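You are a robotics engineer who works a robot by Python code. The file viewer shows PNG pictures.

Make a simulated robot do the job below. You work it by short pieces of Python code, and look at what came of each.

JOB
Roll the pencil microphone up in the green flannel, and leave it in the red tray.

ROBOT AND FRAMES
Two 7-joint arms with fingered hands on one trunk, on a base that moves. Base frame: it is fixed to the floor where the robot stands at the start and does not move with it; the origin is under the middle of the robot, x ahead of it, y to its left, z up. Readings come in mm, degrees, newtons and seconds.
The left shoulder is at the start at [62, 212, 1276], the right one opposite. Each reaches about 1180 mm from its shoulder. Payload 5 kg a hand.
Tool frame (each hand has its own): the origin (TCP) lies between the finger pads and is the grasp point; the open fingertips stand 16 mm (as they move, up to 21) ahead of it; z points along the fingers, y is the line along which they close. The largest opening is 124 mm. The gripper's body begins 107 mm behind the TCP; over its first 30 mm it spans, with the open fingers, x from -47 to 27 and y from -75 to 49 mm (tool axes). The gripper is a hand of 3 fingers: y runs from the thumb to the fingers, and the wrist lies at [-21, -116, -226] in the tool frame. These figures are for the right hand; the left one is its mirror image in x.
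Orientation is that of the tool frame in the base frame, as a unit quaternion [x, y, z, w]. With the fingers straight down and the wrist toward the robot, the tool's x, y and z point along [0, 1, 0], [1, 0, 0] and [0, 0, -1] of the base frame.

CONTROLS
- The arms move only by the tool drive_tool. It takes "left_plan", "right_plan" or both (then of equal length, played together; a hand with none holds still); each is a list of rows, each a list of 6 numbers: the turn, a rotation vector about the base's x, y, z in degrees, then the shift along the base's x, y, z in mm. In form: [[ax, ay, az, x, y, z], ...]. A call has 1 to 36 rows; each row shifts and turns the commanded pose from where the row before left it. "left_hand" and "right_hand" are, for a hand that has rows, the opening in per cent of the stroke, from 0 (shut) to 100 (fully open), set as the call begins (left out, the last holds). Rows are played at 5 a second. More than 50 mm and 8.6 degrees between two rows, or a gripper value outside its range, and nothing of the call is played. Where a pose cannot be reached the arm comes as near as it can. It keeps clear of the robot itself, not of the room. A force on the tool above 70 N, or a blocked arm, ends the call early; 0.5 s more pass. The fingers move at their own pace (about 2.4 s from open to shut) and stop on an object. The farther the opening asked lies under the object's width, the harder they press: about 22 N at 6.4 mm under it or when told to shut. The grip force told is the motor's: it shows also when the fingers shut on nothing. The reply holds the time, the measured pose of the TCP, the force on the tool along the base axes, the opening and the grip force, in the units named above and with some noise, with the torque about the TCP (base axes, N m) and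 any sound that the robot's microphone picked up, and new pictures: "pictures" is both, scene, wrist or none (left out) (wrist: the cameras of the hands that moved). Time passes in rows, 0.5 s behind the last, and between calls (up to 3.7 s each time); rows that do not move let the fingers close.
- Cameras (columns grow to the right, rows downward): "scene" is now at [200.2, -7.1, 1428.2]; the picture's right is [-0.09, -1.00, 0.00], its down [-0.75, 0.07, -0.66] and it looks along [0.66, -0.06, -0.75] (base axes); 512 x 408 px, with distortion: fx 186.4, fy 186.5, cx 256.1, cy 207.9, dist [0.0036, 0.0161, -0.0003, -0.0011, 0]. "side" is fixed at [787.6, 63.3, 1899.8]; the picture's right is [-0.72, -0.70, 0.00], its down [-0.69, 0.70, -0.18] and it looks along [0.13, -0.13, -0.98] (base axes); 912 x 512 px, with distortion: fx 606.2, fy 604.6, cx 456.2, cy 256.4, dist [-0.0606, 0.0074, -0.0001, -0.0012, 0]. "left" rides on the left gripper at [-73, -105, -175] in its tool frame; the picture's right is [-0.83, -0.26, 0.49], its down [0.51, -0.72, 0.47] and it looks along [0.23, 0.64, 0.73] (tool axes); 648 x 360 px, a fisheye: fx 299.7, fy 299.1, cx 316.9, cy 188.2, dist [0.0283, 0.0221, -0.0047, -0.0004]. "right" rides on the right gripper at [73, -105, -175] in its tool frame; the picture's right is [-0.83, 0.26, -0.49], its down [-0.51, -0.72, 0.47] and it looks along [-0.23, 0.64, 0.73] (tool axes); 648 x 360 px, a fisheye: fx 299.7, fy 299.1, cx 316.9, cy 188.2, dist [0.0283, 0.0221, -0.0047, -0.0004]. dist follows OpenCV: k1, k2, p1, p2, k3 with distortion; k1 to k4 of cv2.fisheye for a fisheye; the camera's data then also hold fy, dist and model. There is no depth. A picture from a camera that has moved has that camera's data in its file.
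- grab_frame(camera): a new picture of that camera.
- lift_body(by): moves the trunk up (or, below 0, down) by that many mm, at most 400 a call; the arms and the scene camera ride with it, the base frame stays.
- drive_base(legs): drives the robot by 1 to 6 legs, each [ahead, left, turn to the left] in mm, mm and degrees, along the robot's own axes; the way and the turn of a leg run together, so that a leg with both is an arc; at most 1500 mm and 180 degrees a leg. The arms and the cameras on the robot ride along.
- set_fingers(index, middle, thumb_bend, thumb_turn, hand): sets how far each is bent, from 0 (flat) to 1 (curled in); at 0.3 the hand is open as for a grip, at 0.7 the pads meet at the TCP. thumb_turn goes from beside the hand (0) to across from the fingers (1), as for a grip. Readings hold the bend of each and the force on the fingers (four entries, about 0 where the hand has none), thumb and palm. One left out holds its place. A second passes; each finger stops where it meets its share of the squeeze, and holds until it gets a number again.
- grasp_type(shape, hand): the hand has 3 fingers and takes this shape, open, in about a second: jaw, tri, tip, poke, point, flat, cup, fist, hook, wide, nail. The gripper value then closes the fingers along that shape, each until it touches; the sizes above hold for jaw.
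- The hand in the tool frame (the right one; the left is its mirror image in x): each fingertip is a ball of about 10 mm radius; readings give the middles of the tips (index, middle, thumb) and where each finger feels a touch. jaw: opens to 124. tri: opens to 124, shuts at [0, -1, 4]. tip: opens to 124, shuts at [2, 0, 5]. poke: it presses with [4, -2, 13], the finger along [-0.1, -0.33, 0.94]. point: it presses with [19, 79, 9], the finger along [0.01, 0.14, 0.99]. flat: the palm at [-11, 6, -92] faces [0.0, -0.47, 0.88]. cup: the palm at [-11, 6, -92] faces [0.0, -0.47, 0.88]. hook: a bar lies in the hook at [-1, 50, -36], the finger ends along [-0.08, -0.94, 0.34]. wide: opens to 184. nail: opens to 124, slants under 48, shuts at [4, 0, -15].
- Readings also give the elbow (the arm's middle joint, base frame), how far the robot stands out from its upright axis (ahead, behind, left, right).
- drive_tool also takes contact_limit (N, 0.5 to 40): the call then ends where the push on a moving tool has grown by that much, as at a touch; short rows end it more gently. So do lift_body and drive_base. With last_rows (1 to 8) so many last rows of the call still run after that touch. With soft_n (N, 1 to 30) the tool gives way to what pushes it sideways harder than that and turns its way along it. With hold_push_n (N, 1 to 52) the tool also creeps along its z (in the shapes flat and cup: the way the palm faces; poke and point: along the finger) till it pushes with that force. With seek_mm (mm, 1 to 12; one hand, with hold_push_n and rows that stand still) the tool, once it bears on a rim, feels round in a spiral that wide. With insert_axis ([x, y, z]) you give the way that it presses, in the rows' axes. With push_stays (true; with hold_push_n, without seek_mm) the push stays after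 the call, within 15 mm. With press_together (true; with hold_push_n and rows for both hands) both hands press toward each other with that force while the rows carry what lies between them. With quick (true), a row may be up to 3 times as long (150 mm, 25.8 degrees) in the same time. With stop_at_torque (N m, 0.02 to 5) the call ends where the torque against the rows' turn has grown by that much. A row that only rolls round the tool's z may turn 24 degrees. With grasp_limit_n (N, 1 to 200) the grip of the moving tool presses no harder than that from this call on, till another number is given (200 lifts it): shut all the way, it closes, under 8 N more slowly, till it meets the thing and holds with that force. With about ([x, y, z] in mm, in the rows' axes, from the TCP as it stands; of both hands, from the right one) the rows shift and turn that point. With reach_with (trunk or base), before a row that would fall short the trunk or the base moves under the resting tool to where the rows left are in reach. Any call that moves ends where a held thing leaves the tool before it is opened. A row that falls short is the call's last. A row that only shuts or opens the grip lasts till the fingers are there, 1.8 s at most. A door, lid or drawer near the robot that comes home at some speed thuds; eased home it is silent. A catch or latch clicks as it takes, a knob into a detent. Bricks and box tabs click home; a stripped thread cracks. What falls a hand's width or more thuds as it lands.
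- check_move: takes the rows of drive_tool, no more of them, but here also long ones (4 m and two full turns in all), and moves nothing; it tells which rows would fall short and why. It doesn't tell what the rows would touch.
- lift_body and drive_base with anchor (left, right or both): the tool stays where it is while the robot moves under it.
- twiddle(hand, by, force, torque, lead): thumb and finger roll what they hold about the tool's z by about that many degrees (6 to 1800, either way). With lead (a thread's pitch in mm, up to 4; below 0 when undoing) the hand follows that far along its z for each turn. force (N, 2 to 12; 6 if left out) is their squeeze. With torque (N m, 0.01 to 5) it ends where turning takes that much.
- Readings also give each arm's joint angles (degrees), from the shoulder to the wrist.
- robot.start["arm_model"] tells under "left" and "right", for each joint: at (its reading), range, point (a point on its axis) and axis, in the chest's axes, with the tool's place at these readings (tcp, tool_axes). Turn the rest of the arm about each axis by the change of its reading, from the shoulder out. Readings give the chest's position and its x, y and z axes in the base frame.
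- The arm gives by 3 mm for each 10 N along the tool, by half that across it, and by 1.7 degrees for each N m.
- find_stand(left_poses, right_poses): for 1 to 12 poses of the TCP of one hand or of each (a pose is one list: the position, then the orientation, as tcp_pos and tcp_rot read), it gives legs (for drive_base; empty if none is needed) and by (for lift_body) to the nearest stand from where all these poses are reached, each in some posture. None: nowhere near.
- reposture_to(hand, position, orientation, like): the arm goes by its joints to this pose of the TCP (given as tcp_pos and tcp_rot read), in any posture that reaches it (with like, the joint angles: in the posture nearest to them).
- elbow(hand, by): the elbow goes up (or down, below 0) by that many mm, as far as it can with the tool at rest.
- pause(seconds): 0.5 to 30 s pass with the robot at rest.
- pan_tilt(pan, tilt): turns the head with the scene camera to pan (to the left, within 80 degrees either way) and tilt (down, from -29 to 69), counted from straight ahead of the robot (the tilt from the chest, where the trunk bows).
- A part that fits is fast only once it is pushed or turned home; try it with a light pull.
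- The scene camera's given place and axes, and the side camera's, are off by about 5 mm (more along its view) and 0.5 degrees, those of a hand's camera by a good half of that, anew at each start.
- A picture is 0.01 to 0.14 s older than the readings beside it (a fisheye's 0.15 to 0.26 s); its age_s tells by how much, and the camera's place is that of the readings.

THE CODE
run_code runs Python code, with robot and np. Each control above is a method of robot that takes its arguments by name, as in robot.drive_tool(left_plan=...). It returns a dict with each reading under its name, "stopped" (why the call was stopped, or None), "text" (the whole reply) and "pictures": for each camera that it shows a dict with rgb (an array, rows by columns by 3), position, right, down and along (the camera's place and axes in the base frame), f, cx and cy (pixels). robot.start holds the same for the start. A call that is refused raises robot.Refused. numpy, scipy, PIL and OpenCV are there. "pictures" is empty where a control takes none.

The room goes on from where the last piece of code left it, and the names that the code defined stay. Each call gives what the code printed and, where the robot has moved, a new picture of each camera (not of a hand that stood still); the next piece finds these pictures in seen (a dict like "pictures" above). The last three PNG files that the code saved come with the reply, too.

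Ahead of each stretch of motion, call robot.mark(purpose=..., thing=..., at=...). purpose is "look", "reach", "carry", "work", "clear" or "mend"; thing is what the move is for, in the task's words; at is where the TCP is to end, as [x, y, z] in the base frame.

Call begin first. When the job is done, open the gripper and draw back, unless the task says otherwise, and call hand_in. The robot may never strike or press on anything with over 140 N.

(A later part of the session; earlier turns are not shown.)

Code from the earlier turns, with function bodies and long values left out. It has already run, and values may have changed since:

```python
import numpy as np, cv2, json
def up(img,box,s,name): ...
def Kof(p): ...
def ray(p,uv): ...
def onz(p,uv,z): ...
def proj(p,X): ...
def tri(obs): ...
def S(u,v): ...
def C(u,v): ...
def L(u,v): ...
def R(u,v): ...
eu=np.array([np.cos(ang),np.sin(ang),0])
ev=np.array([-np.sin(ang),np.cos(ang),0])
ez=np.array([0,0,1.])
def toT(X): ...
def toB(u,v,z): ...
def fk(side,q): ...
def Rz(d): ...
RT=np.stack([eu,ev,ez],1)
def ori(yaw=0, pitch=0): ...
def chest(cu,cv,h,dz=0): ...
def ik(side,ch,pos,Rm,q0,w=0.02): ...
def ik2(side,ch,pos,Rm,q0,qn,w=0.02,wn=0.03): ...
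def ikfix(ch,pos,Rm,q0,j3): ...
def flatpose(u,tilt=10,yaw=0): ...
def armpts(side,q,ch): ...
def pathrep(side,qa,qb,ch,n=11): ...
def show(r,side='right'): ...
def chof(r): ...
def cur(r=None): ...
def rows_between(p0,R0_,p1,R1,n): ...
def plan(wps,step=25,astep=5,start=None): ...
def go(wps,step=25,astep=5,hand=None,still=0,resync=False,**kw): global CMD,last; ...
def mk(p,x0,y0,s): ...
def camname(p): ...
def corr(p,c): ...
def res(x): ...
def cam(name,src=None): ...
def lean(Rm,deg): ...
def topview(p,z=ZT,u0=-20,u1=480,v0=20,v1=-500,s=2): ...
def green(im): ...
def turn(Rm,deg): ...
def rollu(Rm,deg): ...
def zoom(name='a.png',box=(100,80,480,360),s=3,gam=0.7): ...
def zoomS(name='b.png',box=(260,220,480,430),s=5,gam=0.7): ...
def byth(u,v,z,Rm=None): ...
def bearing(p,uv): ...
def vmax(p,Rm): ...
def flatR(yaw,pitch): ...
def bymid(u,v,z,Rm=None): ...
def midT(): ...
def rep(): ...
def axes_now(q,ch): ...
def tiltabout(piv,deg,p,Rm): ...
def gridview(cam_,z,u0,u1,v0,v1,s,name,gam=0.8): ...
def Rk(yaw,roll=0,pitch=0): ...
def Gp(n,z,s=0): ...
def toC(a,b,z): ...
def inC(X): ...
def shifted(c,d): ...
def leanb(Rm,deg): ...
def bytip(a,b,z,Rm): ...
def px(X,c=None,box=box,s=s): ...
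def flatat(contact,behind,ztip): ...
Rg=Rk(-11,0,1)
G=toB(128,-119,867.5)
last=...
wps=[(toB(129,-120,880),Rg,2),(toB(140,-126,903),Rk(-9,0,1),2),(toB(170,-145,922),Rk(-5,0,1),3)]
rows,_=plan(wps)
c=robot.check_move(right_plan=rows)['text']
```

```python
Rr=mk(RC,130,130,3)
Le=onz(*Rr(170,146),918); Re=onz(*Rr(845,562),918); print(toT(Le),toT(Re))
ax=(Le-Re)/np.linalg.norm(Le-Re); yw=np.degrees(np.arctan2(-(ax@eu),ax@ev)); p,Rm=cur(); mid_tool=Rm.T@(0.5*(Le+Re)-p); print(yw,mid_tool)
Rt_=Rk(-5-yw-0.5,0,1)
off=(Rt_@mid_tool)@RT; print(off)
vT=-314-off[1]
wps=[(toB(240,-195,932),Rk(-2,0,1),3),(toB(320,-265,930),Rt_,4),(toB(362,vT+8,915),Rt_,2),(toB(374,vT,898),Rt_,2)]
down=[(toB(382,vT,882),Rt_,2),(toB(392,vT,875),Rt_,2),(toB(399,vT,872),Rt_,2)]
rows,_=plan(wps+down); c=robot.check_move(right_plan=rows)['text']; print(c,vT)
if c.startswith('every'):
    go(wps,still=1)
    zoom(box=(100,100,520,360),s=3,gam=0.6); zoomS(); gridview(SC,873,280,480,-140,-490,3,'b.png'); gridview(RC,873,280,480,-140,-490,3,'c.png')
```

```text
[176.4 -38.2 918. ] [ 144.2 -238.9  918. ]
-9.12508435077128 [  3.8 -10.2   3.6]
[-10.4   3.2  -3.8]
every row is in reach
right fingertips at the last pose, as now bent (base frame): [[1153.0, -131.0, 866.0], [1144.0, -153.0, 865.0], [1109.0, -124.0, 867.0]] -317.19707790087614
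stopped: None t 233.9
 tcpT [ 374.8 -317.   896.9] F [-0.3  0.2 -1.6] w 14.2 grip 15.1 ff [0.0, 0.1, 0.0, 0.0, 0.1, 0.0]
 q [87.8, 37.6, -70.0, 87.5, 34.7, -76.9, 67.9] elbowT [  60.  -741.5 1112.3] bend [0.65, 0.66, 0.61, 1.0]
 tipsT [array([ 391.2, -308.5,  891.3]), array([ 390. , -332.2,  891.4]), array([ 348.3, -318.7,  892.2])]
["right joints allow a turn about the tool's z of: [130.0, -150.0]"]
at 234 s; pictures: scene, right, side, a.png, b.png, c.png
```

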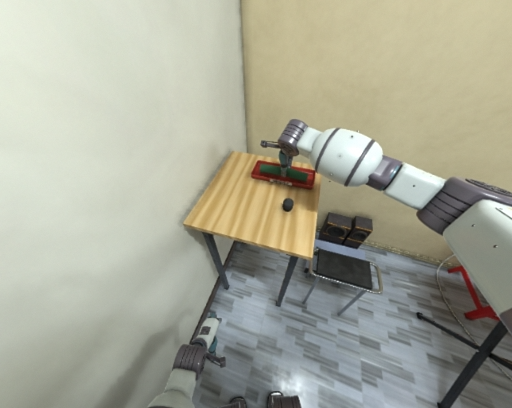

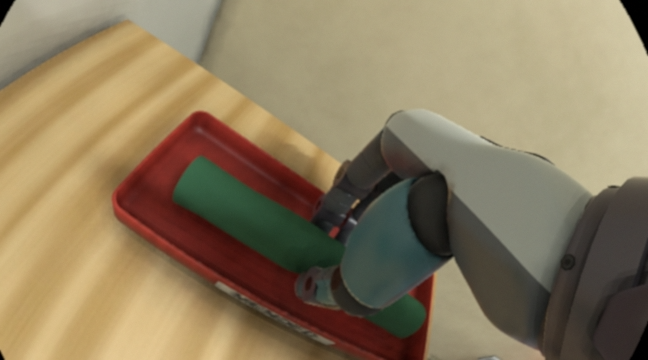

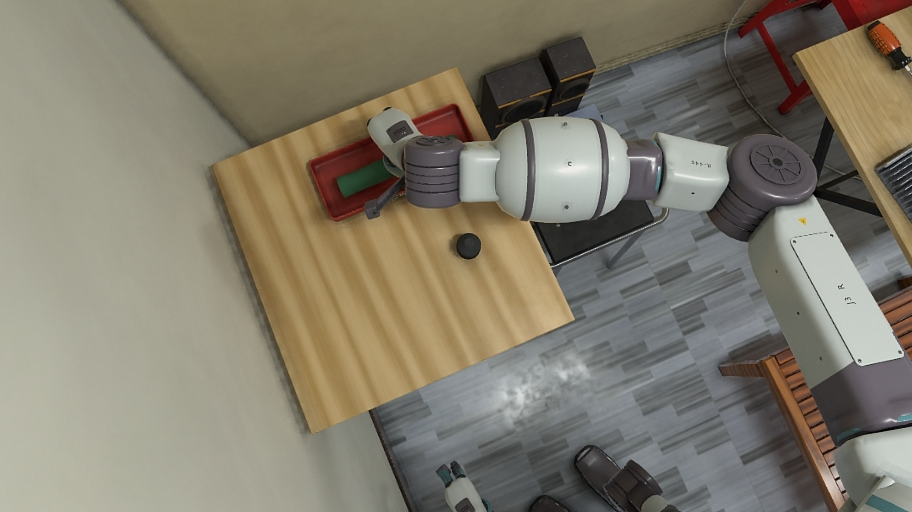

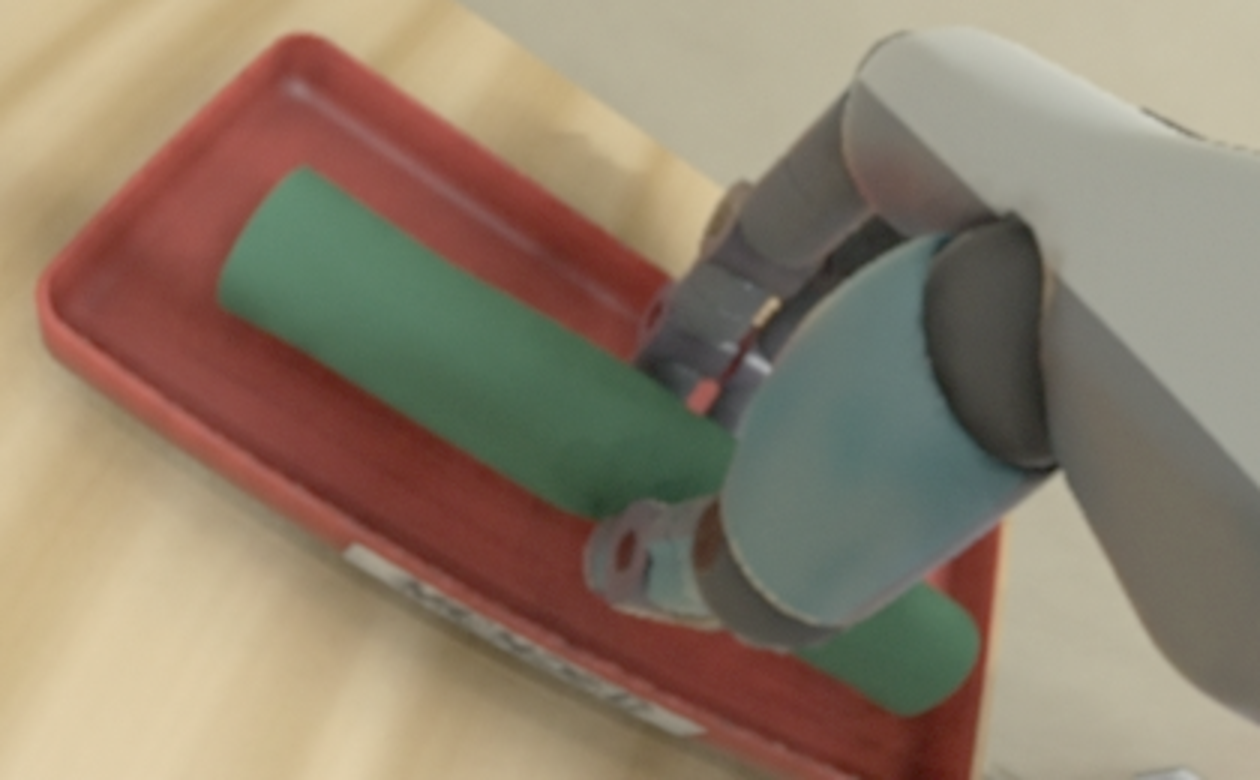

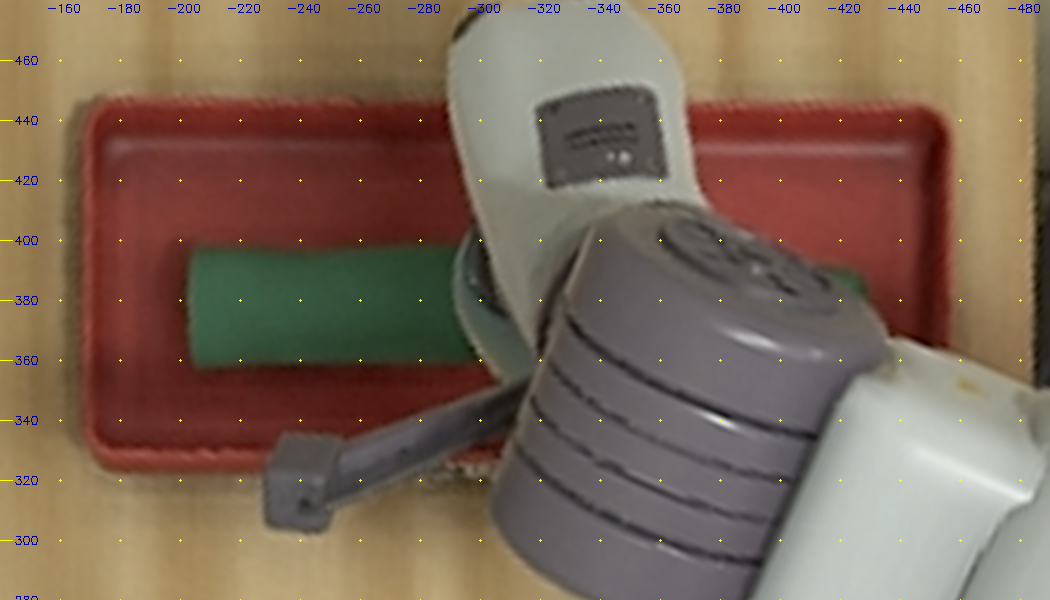

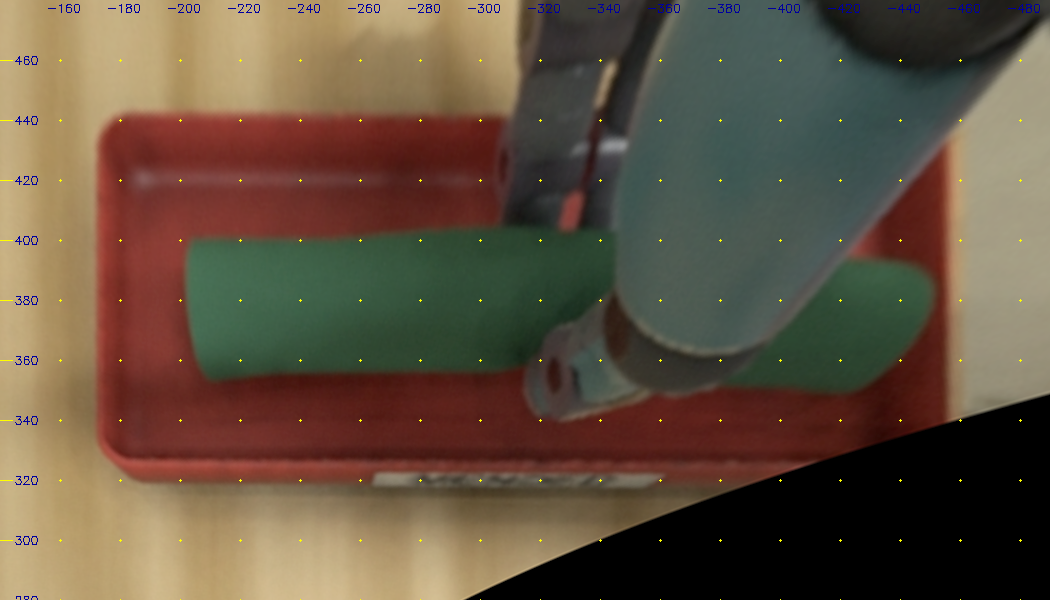

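```python
go([(toB(380,vT,884),Rt_,2),(toB(390,vT,877),Rt_,2)])
go([(toB(398,vT,872),Rt_,2),(toB(400,vT,867.5),Rt_,2)],contact_limit=2.5)
CMD=[cur()[0],Rt_]
zoom(box=(100,100,520,360),s=3,gam=0.6); gridview(RC,865,280,480,-140,-490,3,'c.png')
```

```text
stopped: None t 239.4
 tcpT [ 391.7 -316.9  876.8] F [-0.9 -0.2 -0.8] w 14.2 grip 14.9 ff [0.1, 0.0, 0.0, 0.0, 0.1, 0.1]
 q [87.0, 36.4, -69.9, 83.8, 34.0, -74.3, 66.7] elbowT [  62.7 -732.3 1106.4] bend [0.65, 0.66, 0.61, 1.0]
 tipsT [array([ 408.1, -308.4,  871.2]), array([ 406.9, -332.1,  871.3]), array([ 363.9, -319. ,  872.3])]
["right joints allow a turn about the tool's z of: [120.0, -130.0]"]
stopped: stopped in row 4 (right hand): the force on the tool changed by as much as was asked; the commanded pose now lies on the row's line, as far along as the tool got t 240.8
 tcpT [ 398.3 -315.8  872.4] F [ 0.4 -0.6 -1.6] w 14.1 grip 14.9 ff [0.1, 0.0, 0.0, 0.0, 0.1, 0.0]
 q [86.9, 35.9, -69.8, 82.2, 33.9, -73.4, 66.0] elbowT [  63.7 -727.  1105.3] bend [0.65, 0.66, 0.61, 1.0]
 tipsT [array([ 414.7, -307.4,  866.8]), array([ 413.5, -331. ,  866.9]), array([ 370.6, -317.9,  866.9])]
["right joints allow a turn about the tool's z of: [110.0, -130.0]", "stopped in row 4 (right hand): the force on the tool changed by as much as was asked; the commanded pose now lies on the row's line, as far along as the tool got"]
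at 241 s; pictures: scene, right, side, a.png, c.png
```

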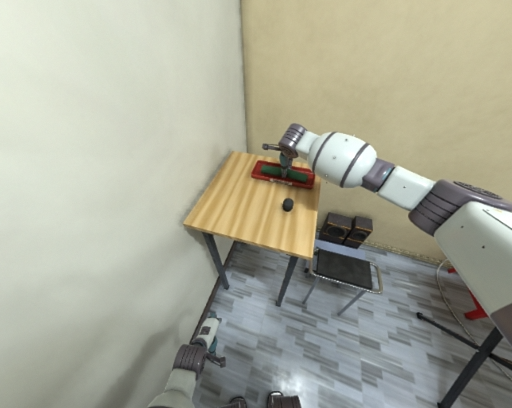

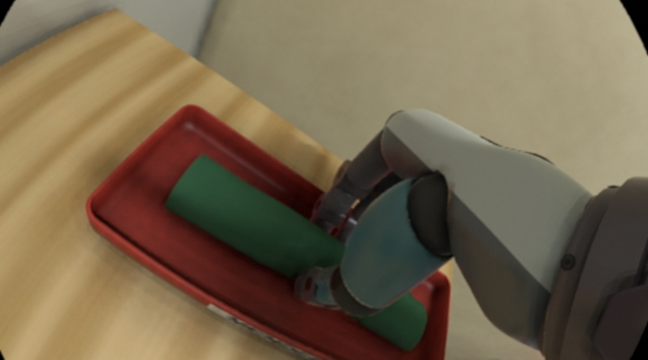

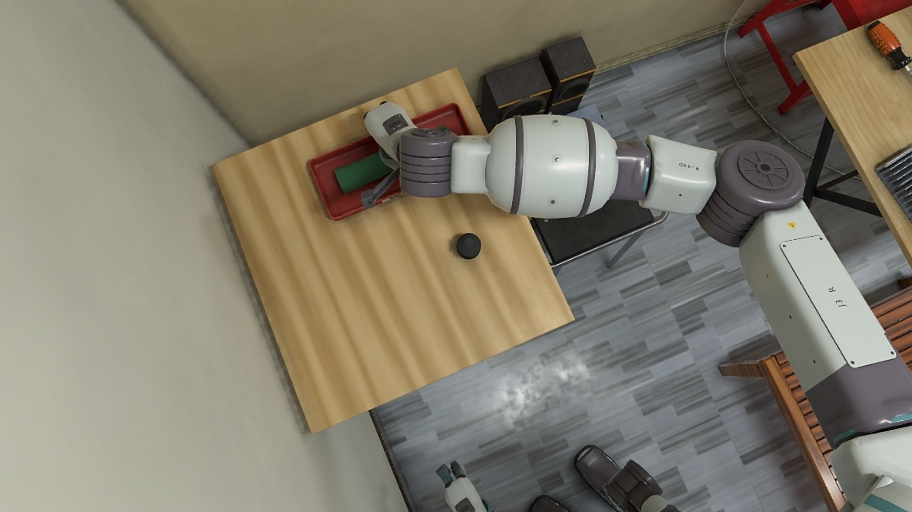

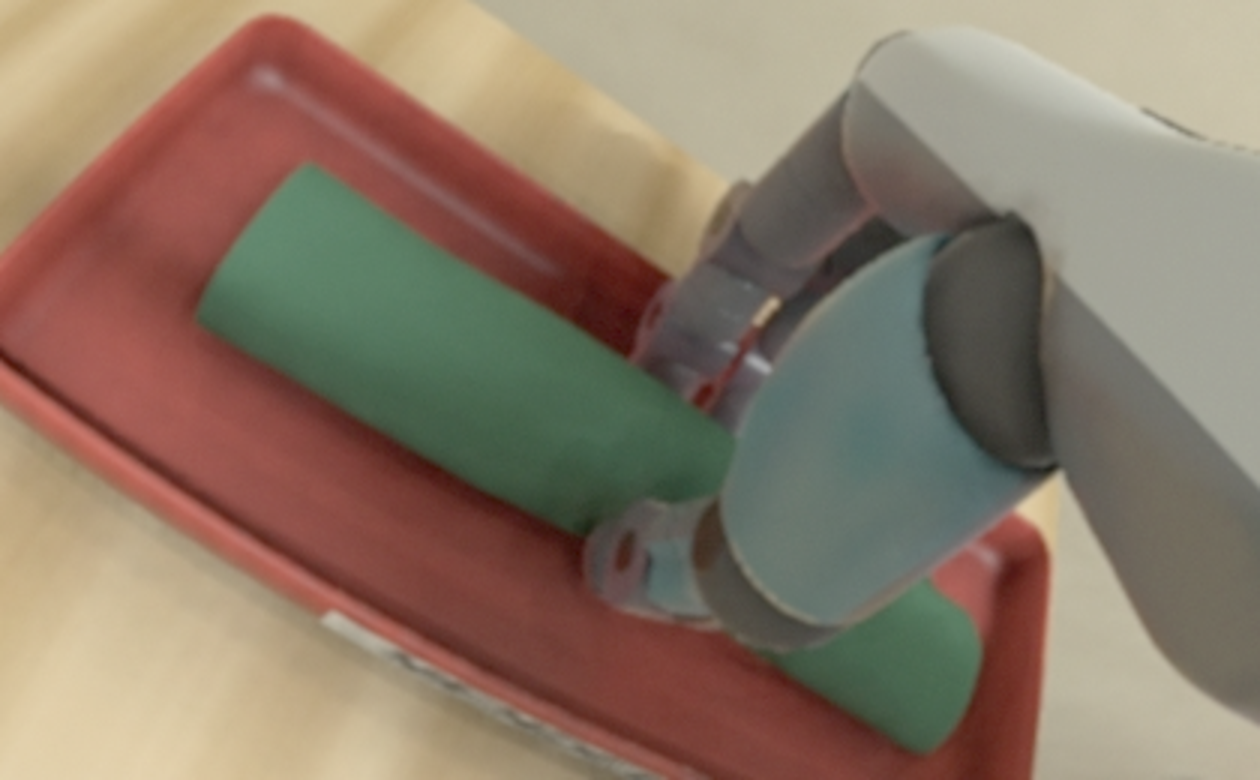

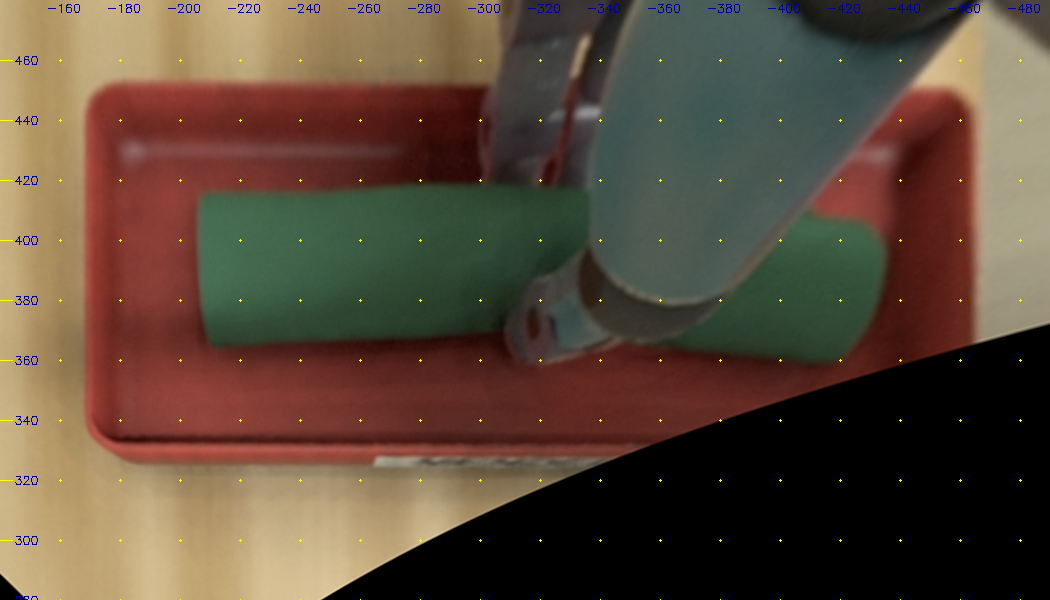

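```python
robot.mark(purpose='clear',thing='pencil microphone rolled in the green flannel, in the red tray',at=[float(x) for x in toB(290,-330,990)])
p=CMD[0]
go([(p-eu*10,Rt_,2),(p-eu*11,Rt_,2),(p-eu*11+ez*14,Rt_,2),(p-eu*12+ez*45,Rt_,2)],hand=33,still=1)
zoom(box=(100,100,520,360),s=3,gam=0.6); gridview(RC,865,280,480,-140,-490,3,'c.png'); zoomS(); gridview(SC,865,280,480,-140,-490,3,'b.png')
```

```text
stopped: None t 242.9
 tcpT [ 387.2 -316.9  915.5] F [-0.8  0.6  0.2] w 41.8 grip 0.0 ff [0.1, 0.0, 0.0, 0.1, 0.0, 0.0]
 q [88.3, 37.0, -67.8, 86.2, 35.2, -77.9, 65.6] elbowT [  64.8 -734.8 1117.6] bend [0.57, 0.57, 0.56, 1.0]
 tipsT [array([ 416.4, -307.4,  911.4]), array([ 418.1, -331.3,  911.8]), array([ 356.3, -318.8,  911.8])]
["right joints allow a turn about the tool's z of: [120.0, -140.0]"]
at 243 s; pictures: scene, right, side, a.png, c.png, b.png
```

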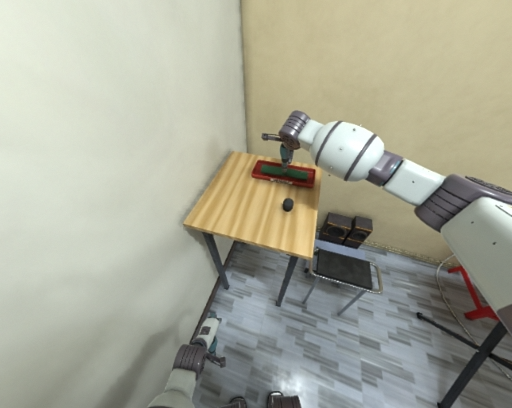

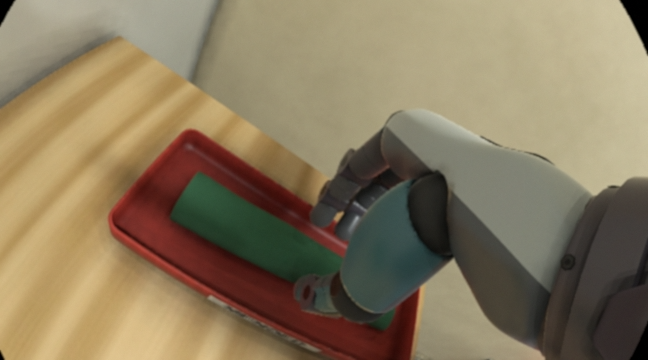

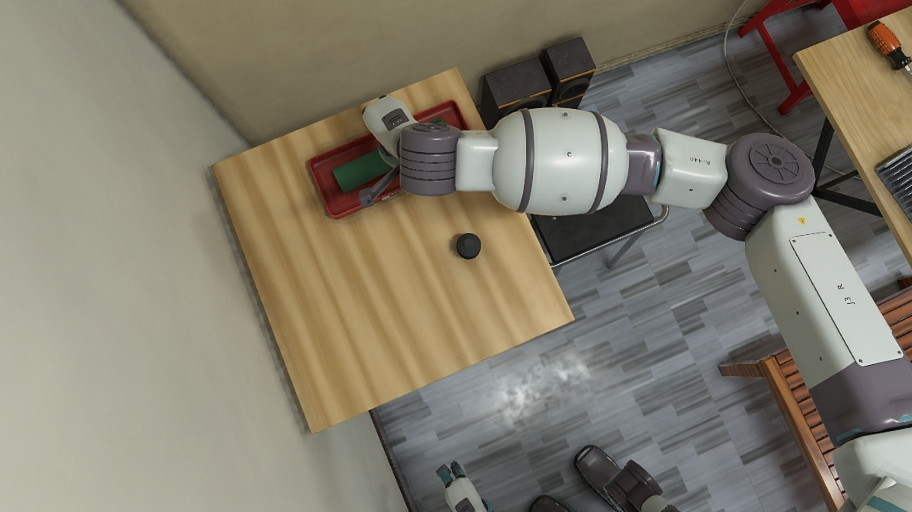

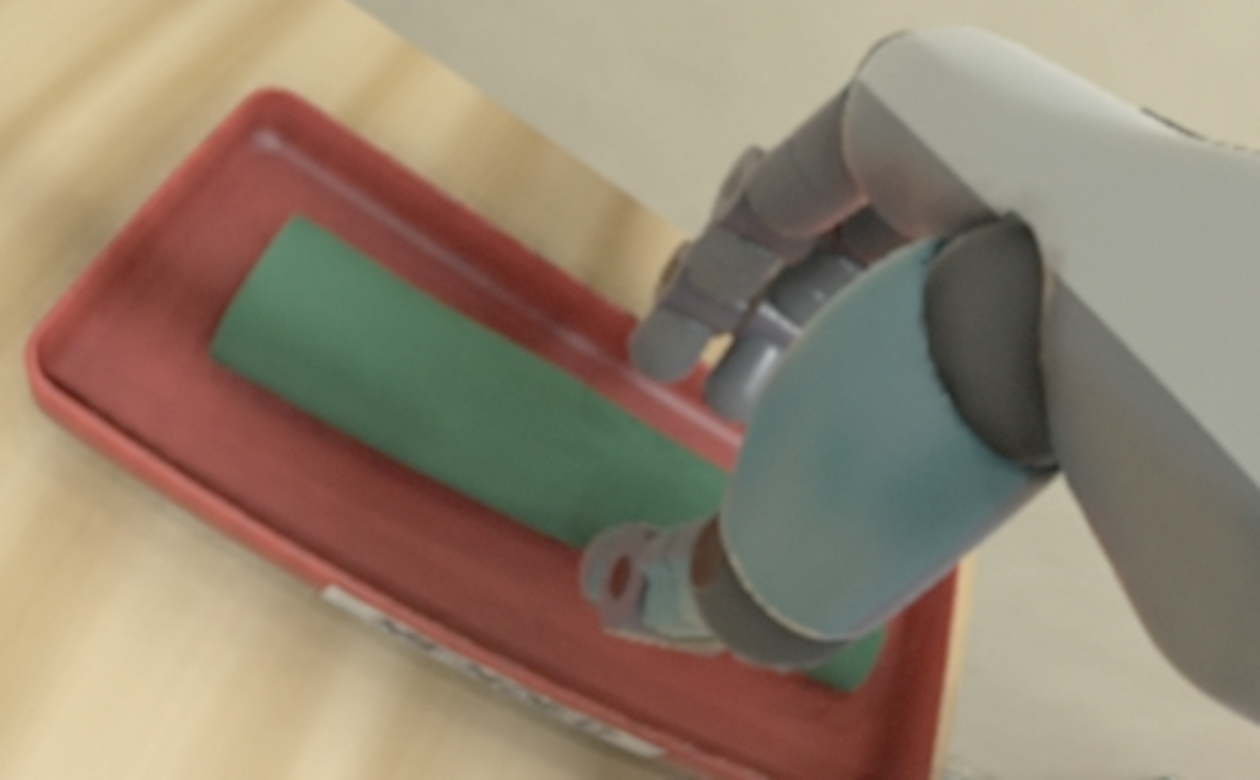

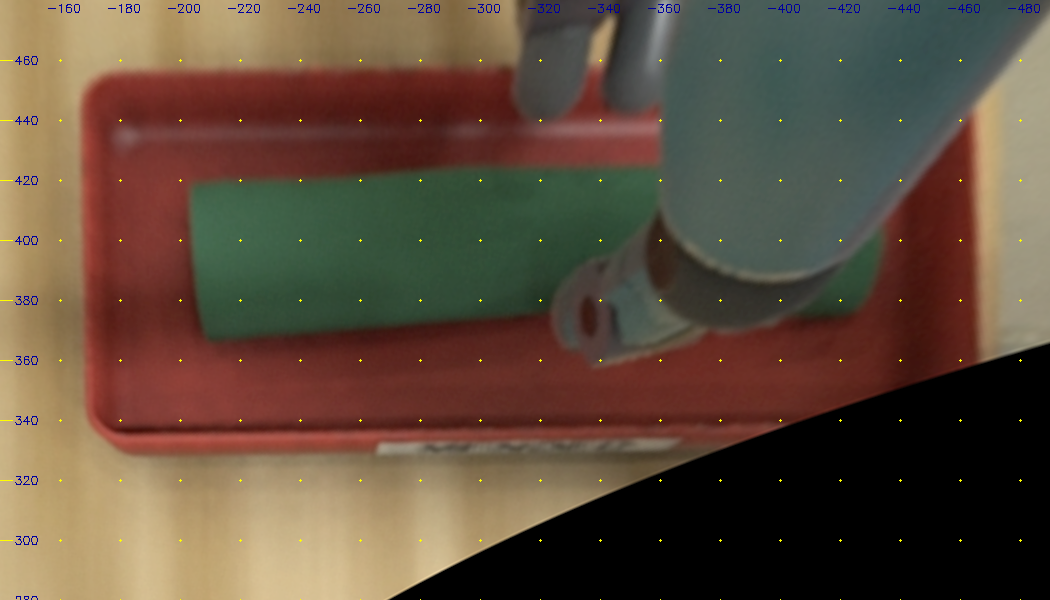

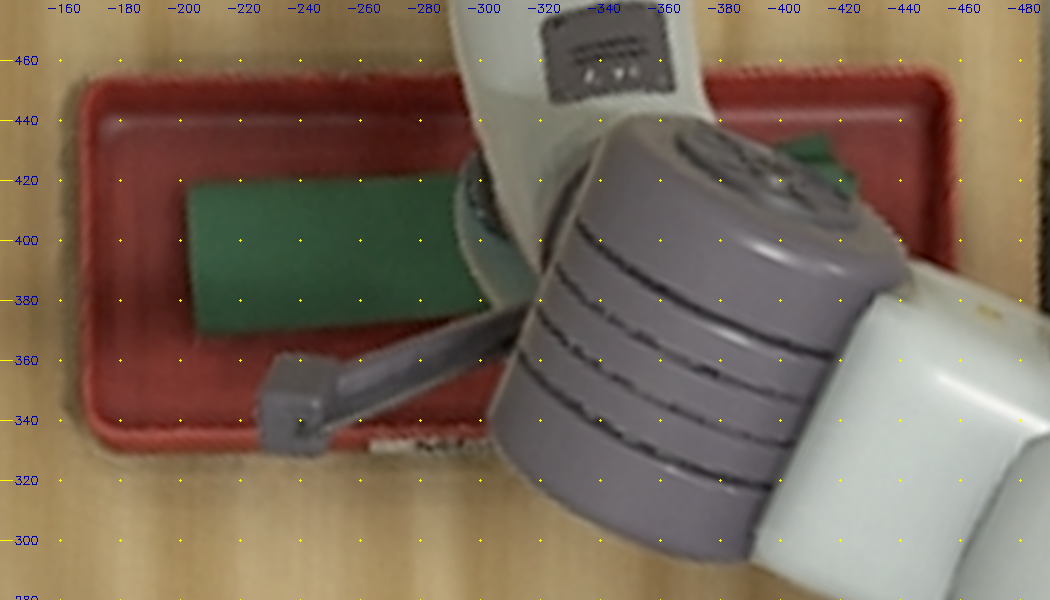

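```python
Rb=Rk(10,0,5)
wps=[(toB(370,-317,950),Rt_,2),(toB(290,-305,985),Rk(7,0,3),4),(toB(195,-290,1000),Rb,4)]
rows,_=plan(wps); c=robot.check_move(right_plan=rows)['text']; print(c)
if c.startswith('every'):
    go(wps,still=1)
    zoom(box=(150,80,520,330),s=3,gam=0.6); zoomS(); gridview(SC,865,300,480,-150,-480,3.6,'b.png',gam=0.6)
    im=robot.grab_frame(camera='scene')['pictures']['scene']; up(im['rgb'],(230,140,340,220),9,'c.png')
```

```text
every row is in reach
right fingertips at the last pose, as now bent (base frame): [[987.0, -31.0, 997.0], [982.0, -54.0, 997.0], [926.0, -26.0, 994.0]]
stopped: None t 245.6
 tcpT [ 195.1 -290.4 1000. ] F [-0.2 -0.5  0.2] w 41.7 grip 0.0 ff [0.0, 0.1, 0.0, 0.0, 0.1, 0.0]
 q [89.2, 41.2, -68.9, 117.6, 33.8, -95.1, 77.1] elbowT [  57.7 -769.7 1130.6] bend [0.57, 0.57, 0.56, 1.0]
 tipsT [array([ 223.2, -277.7,  997.9]), array([ 227.6, -301.3,  998.3]), array([ 164.8, -295.8,  994.3])]
["right joints allow a turn about the tool's z of: [90.0, -240.0]"]
at 246 s; pictures: scene, right, side, a.png, b.png, c.png
```

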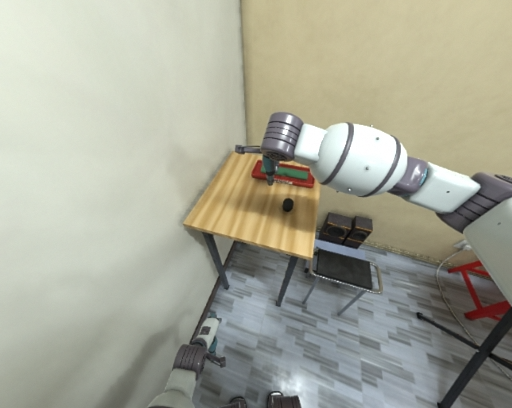

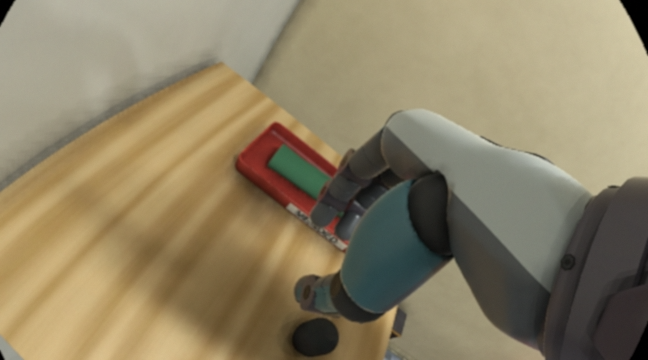

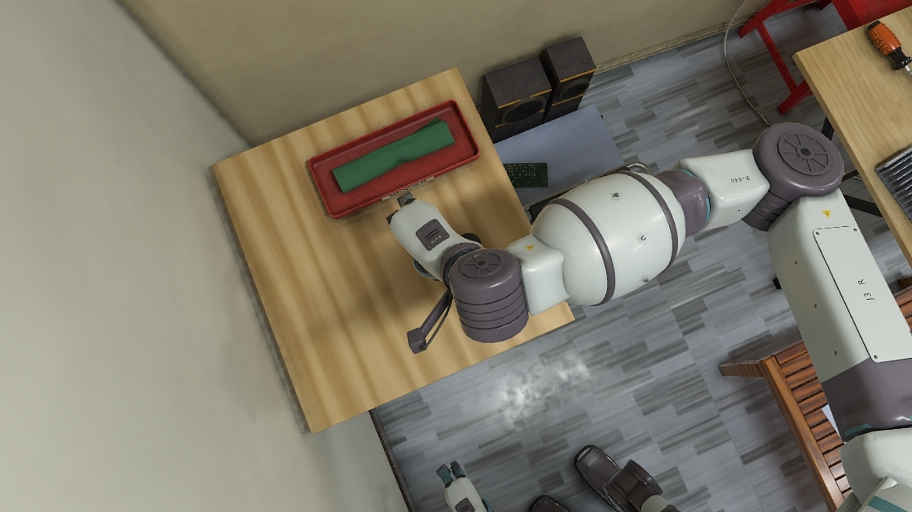

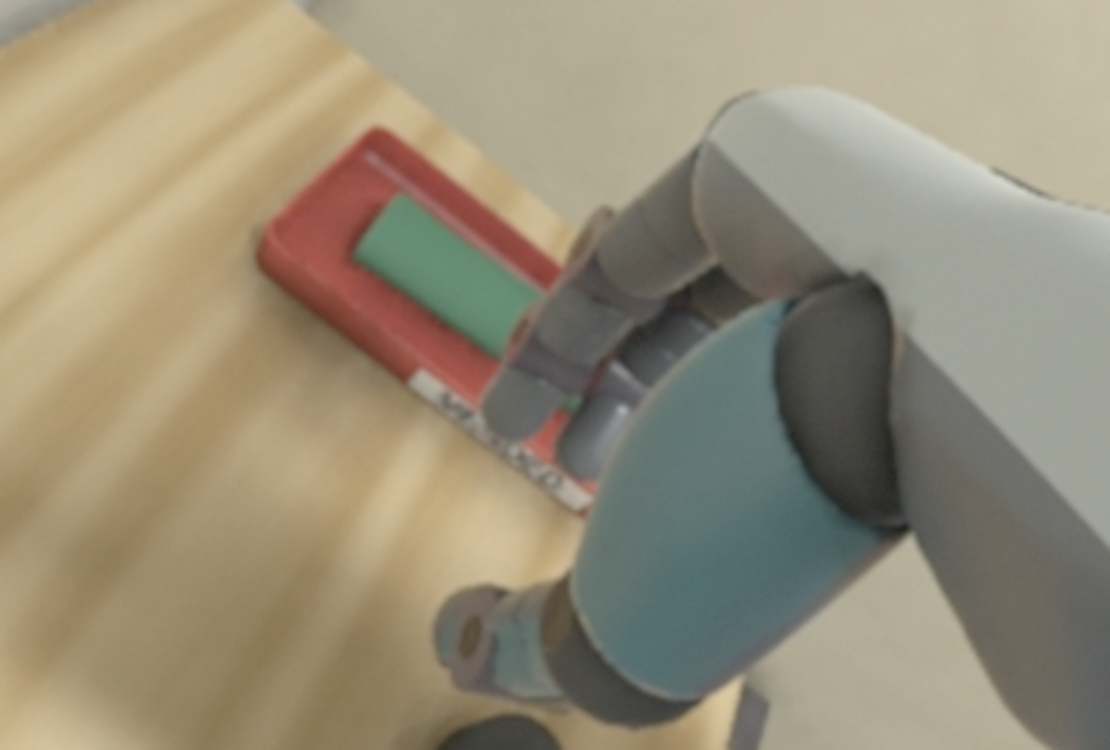

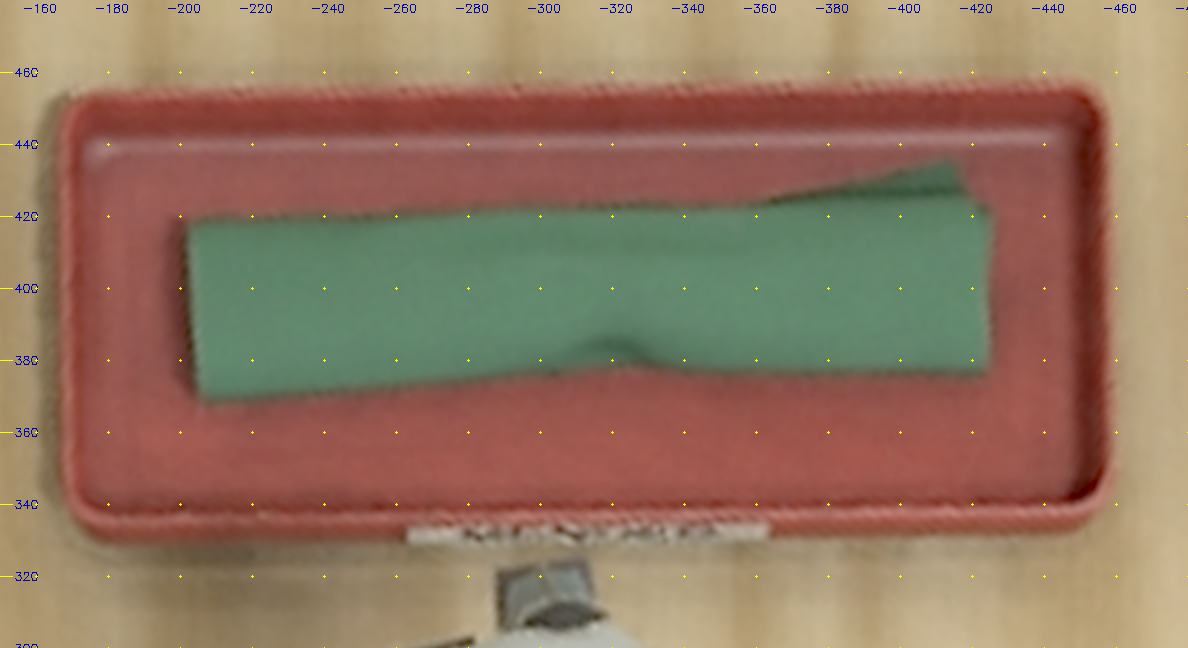

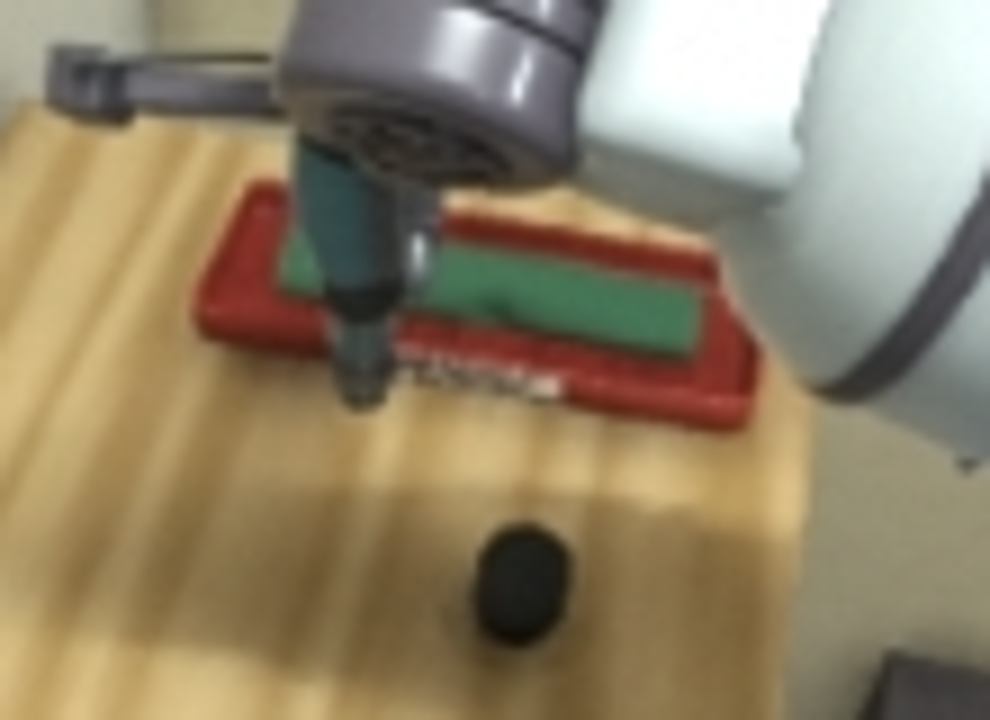

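```python
before=topview(SC,865,300,480,-150,-480,2)[0].astype(float)
tgt=toB(90,-300,1030)
robot.mark(purpose='clear',thing='pencil microphone rolled in the green flannel, in the red tray',at=[float(x) for x in tgt])
wps=[(tgt,Rk(18,0,10),6)]
rows,_=plan(wps); c=robot.check_move(right_plan=rows)['text']; print(c)
if c.startswith('every'):
    go(wps,hand=100,still=4)
zoomS(); gridview(SC,865,120,520,-120,-500,2.8,'b.png',gam=0.6)
after=topview(SC,865,300,480,-150,-480,2)[0].astype(float)
gm=lambda I:(I[...,1]>I[...,0]*1.25)
print(gm(before).sum(),gm(after).sum(),(gm(before)^gm(after)).sum())
im=robot.grab_frame(camera='scene')['pictures']['scene']; up(im['rgb'],(180,130,340,270),6,'c.png')
```

```text
every row is in reach
right fingertips at the last pose, as now bent (base frame): [[886.0, 4.0, 1030.0], [884.0, -20.0, 1030.0], [825.0, 1.0, 1022.0]]
stopped: None t 247.6
 tcpT [  89.3 -301.6 1029.1] F [ 0.1 -0.1  0. ] w 117.9 grip 0.1 ff [0.0, 0.0, 0.0, 0.0, 0.0, 0.0]
 q [88.3, 43.5, -69.6, 134.3, 30.6, -100.1, 79.5] elbowT [  52.  -786.8 1129.3] bend [0.31, 0.3, 0.33, 0.97]
 tipsT [array([ 152.7, -271.6, 1035.3]), array([ 161.8, -294.8, 1036.3]), array([  22.6, -323.6, 1015.2])]
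["right joints allow a turn about the tool's z of: [70.0, -260.0]"]
39796 39760 184
at 250 s; pictures: scene, right, side, b.png, c.png
```

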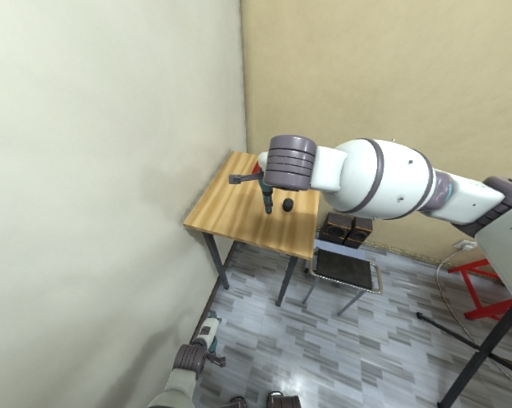

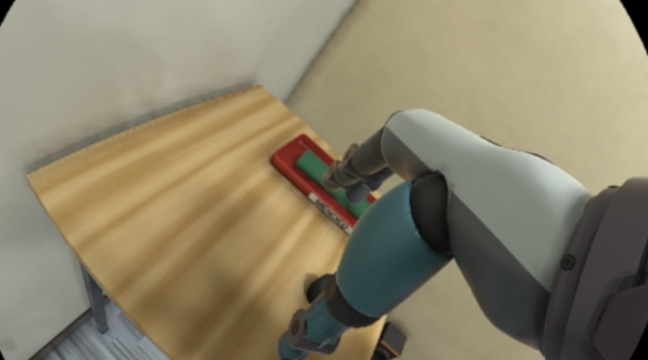

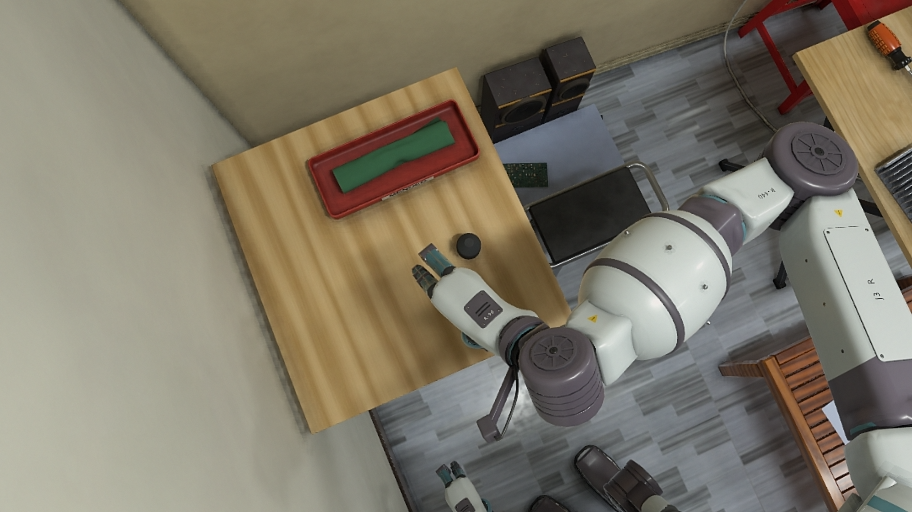

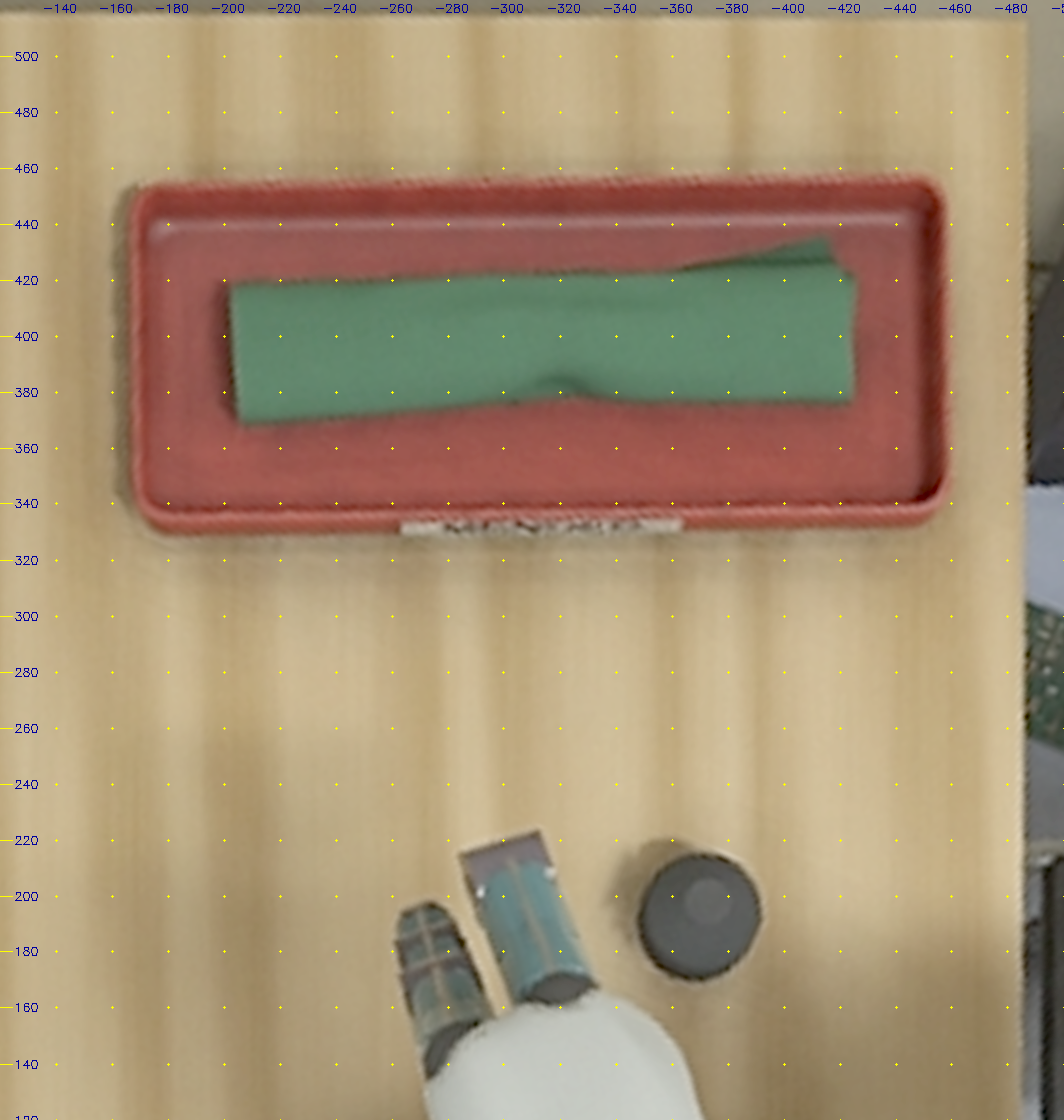

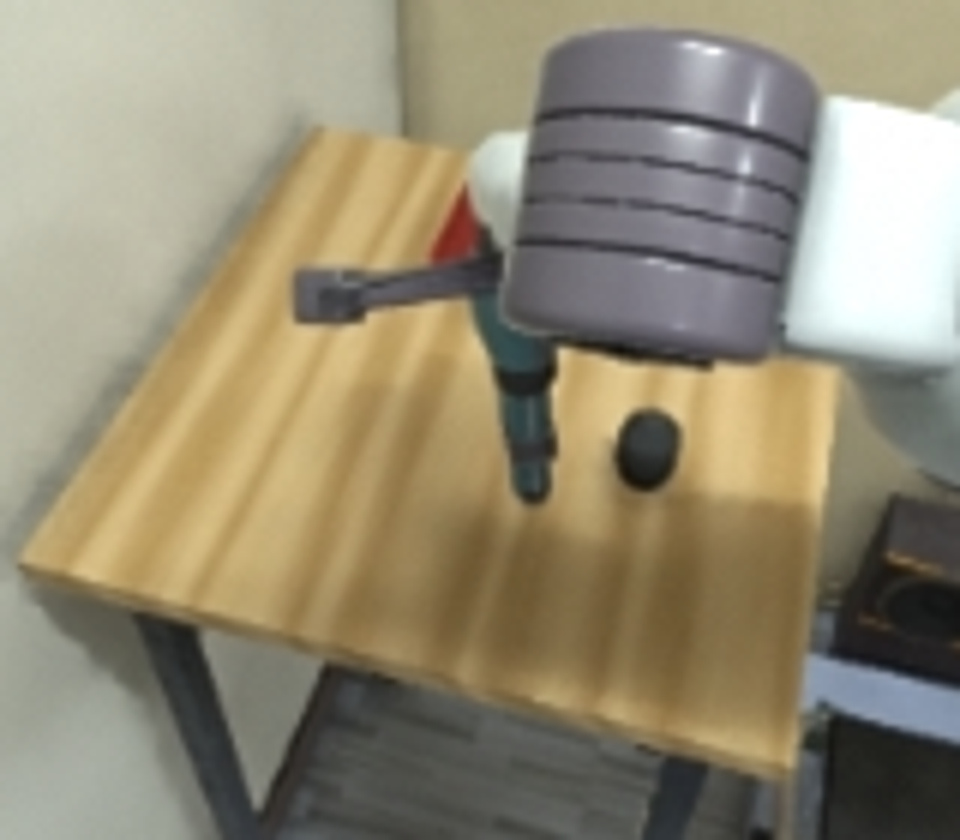

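Request:
hand_in()

```text
Handed in.
```

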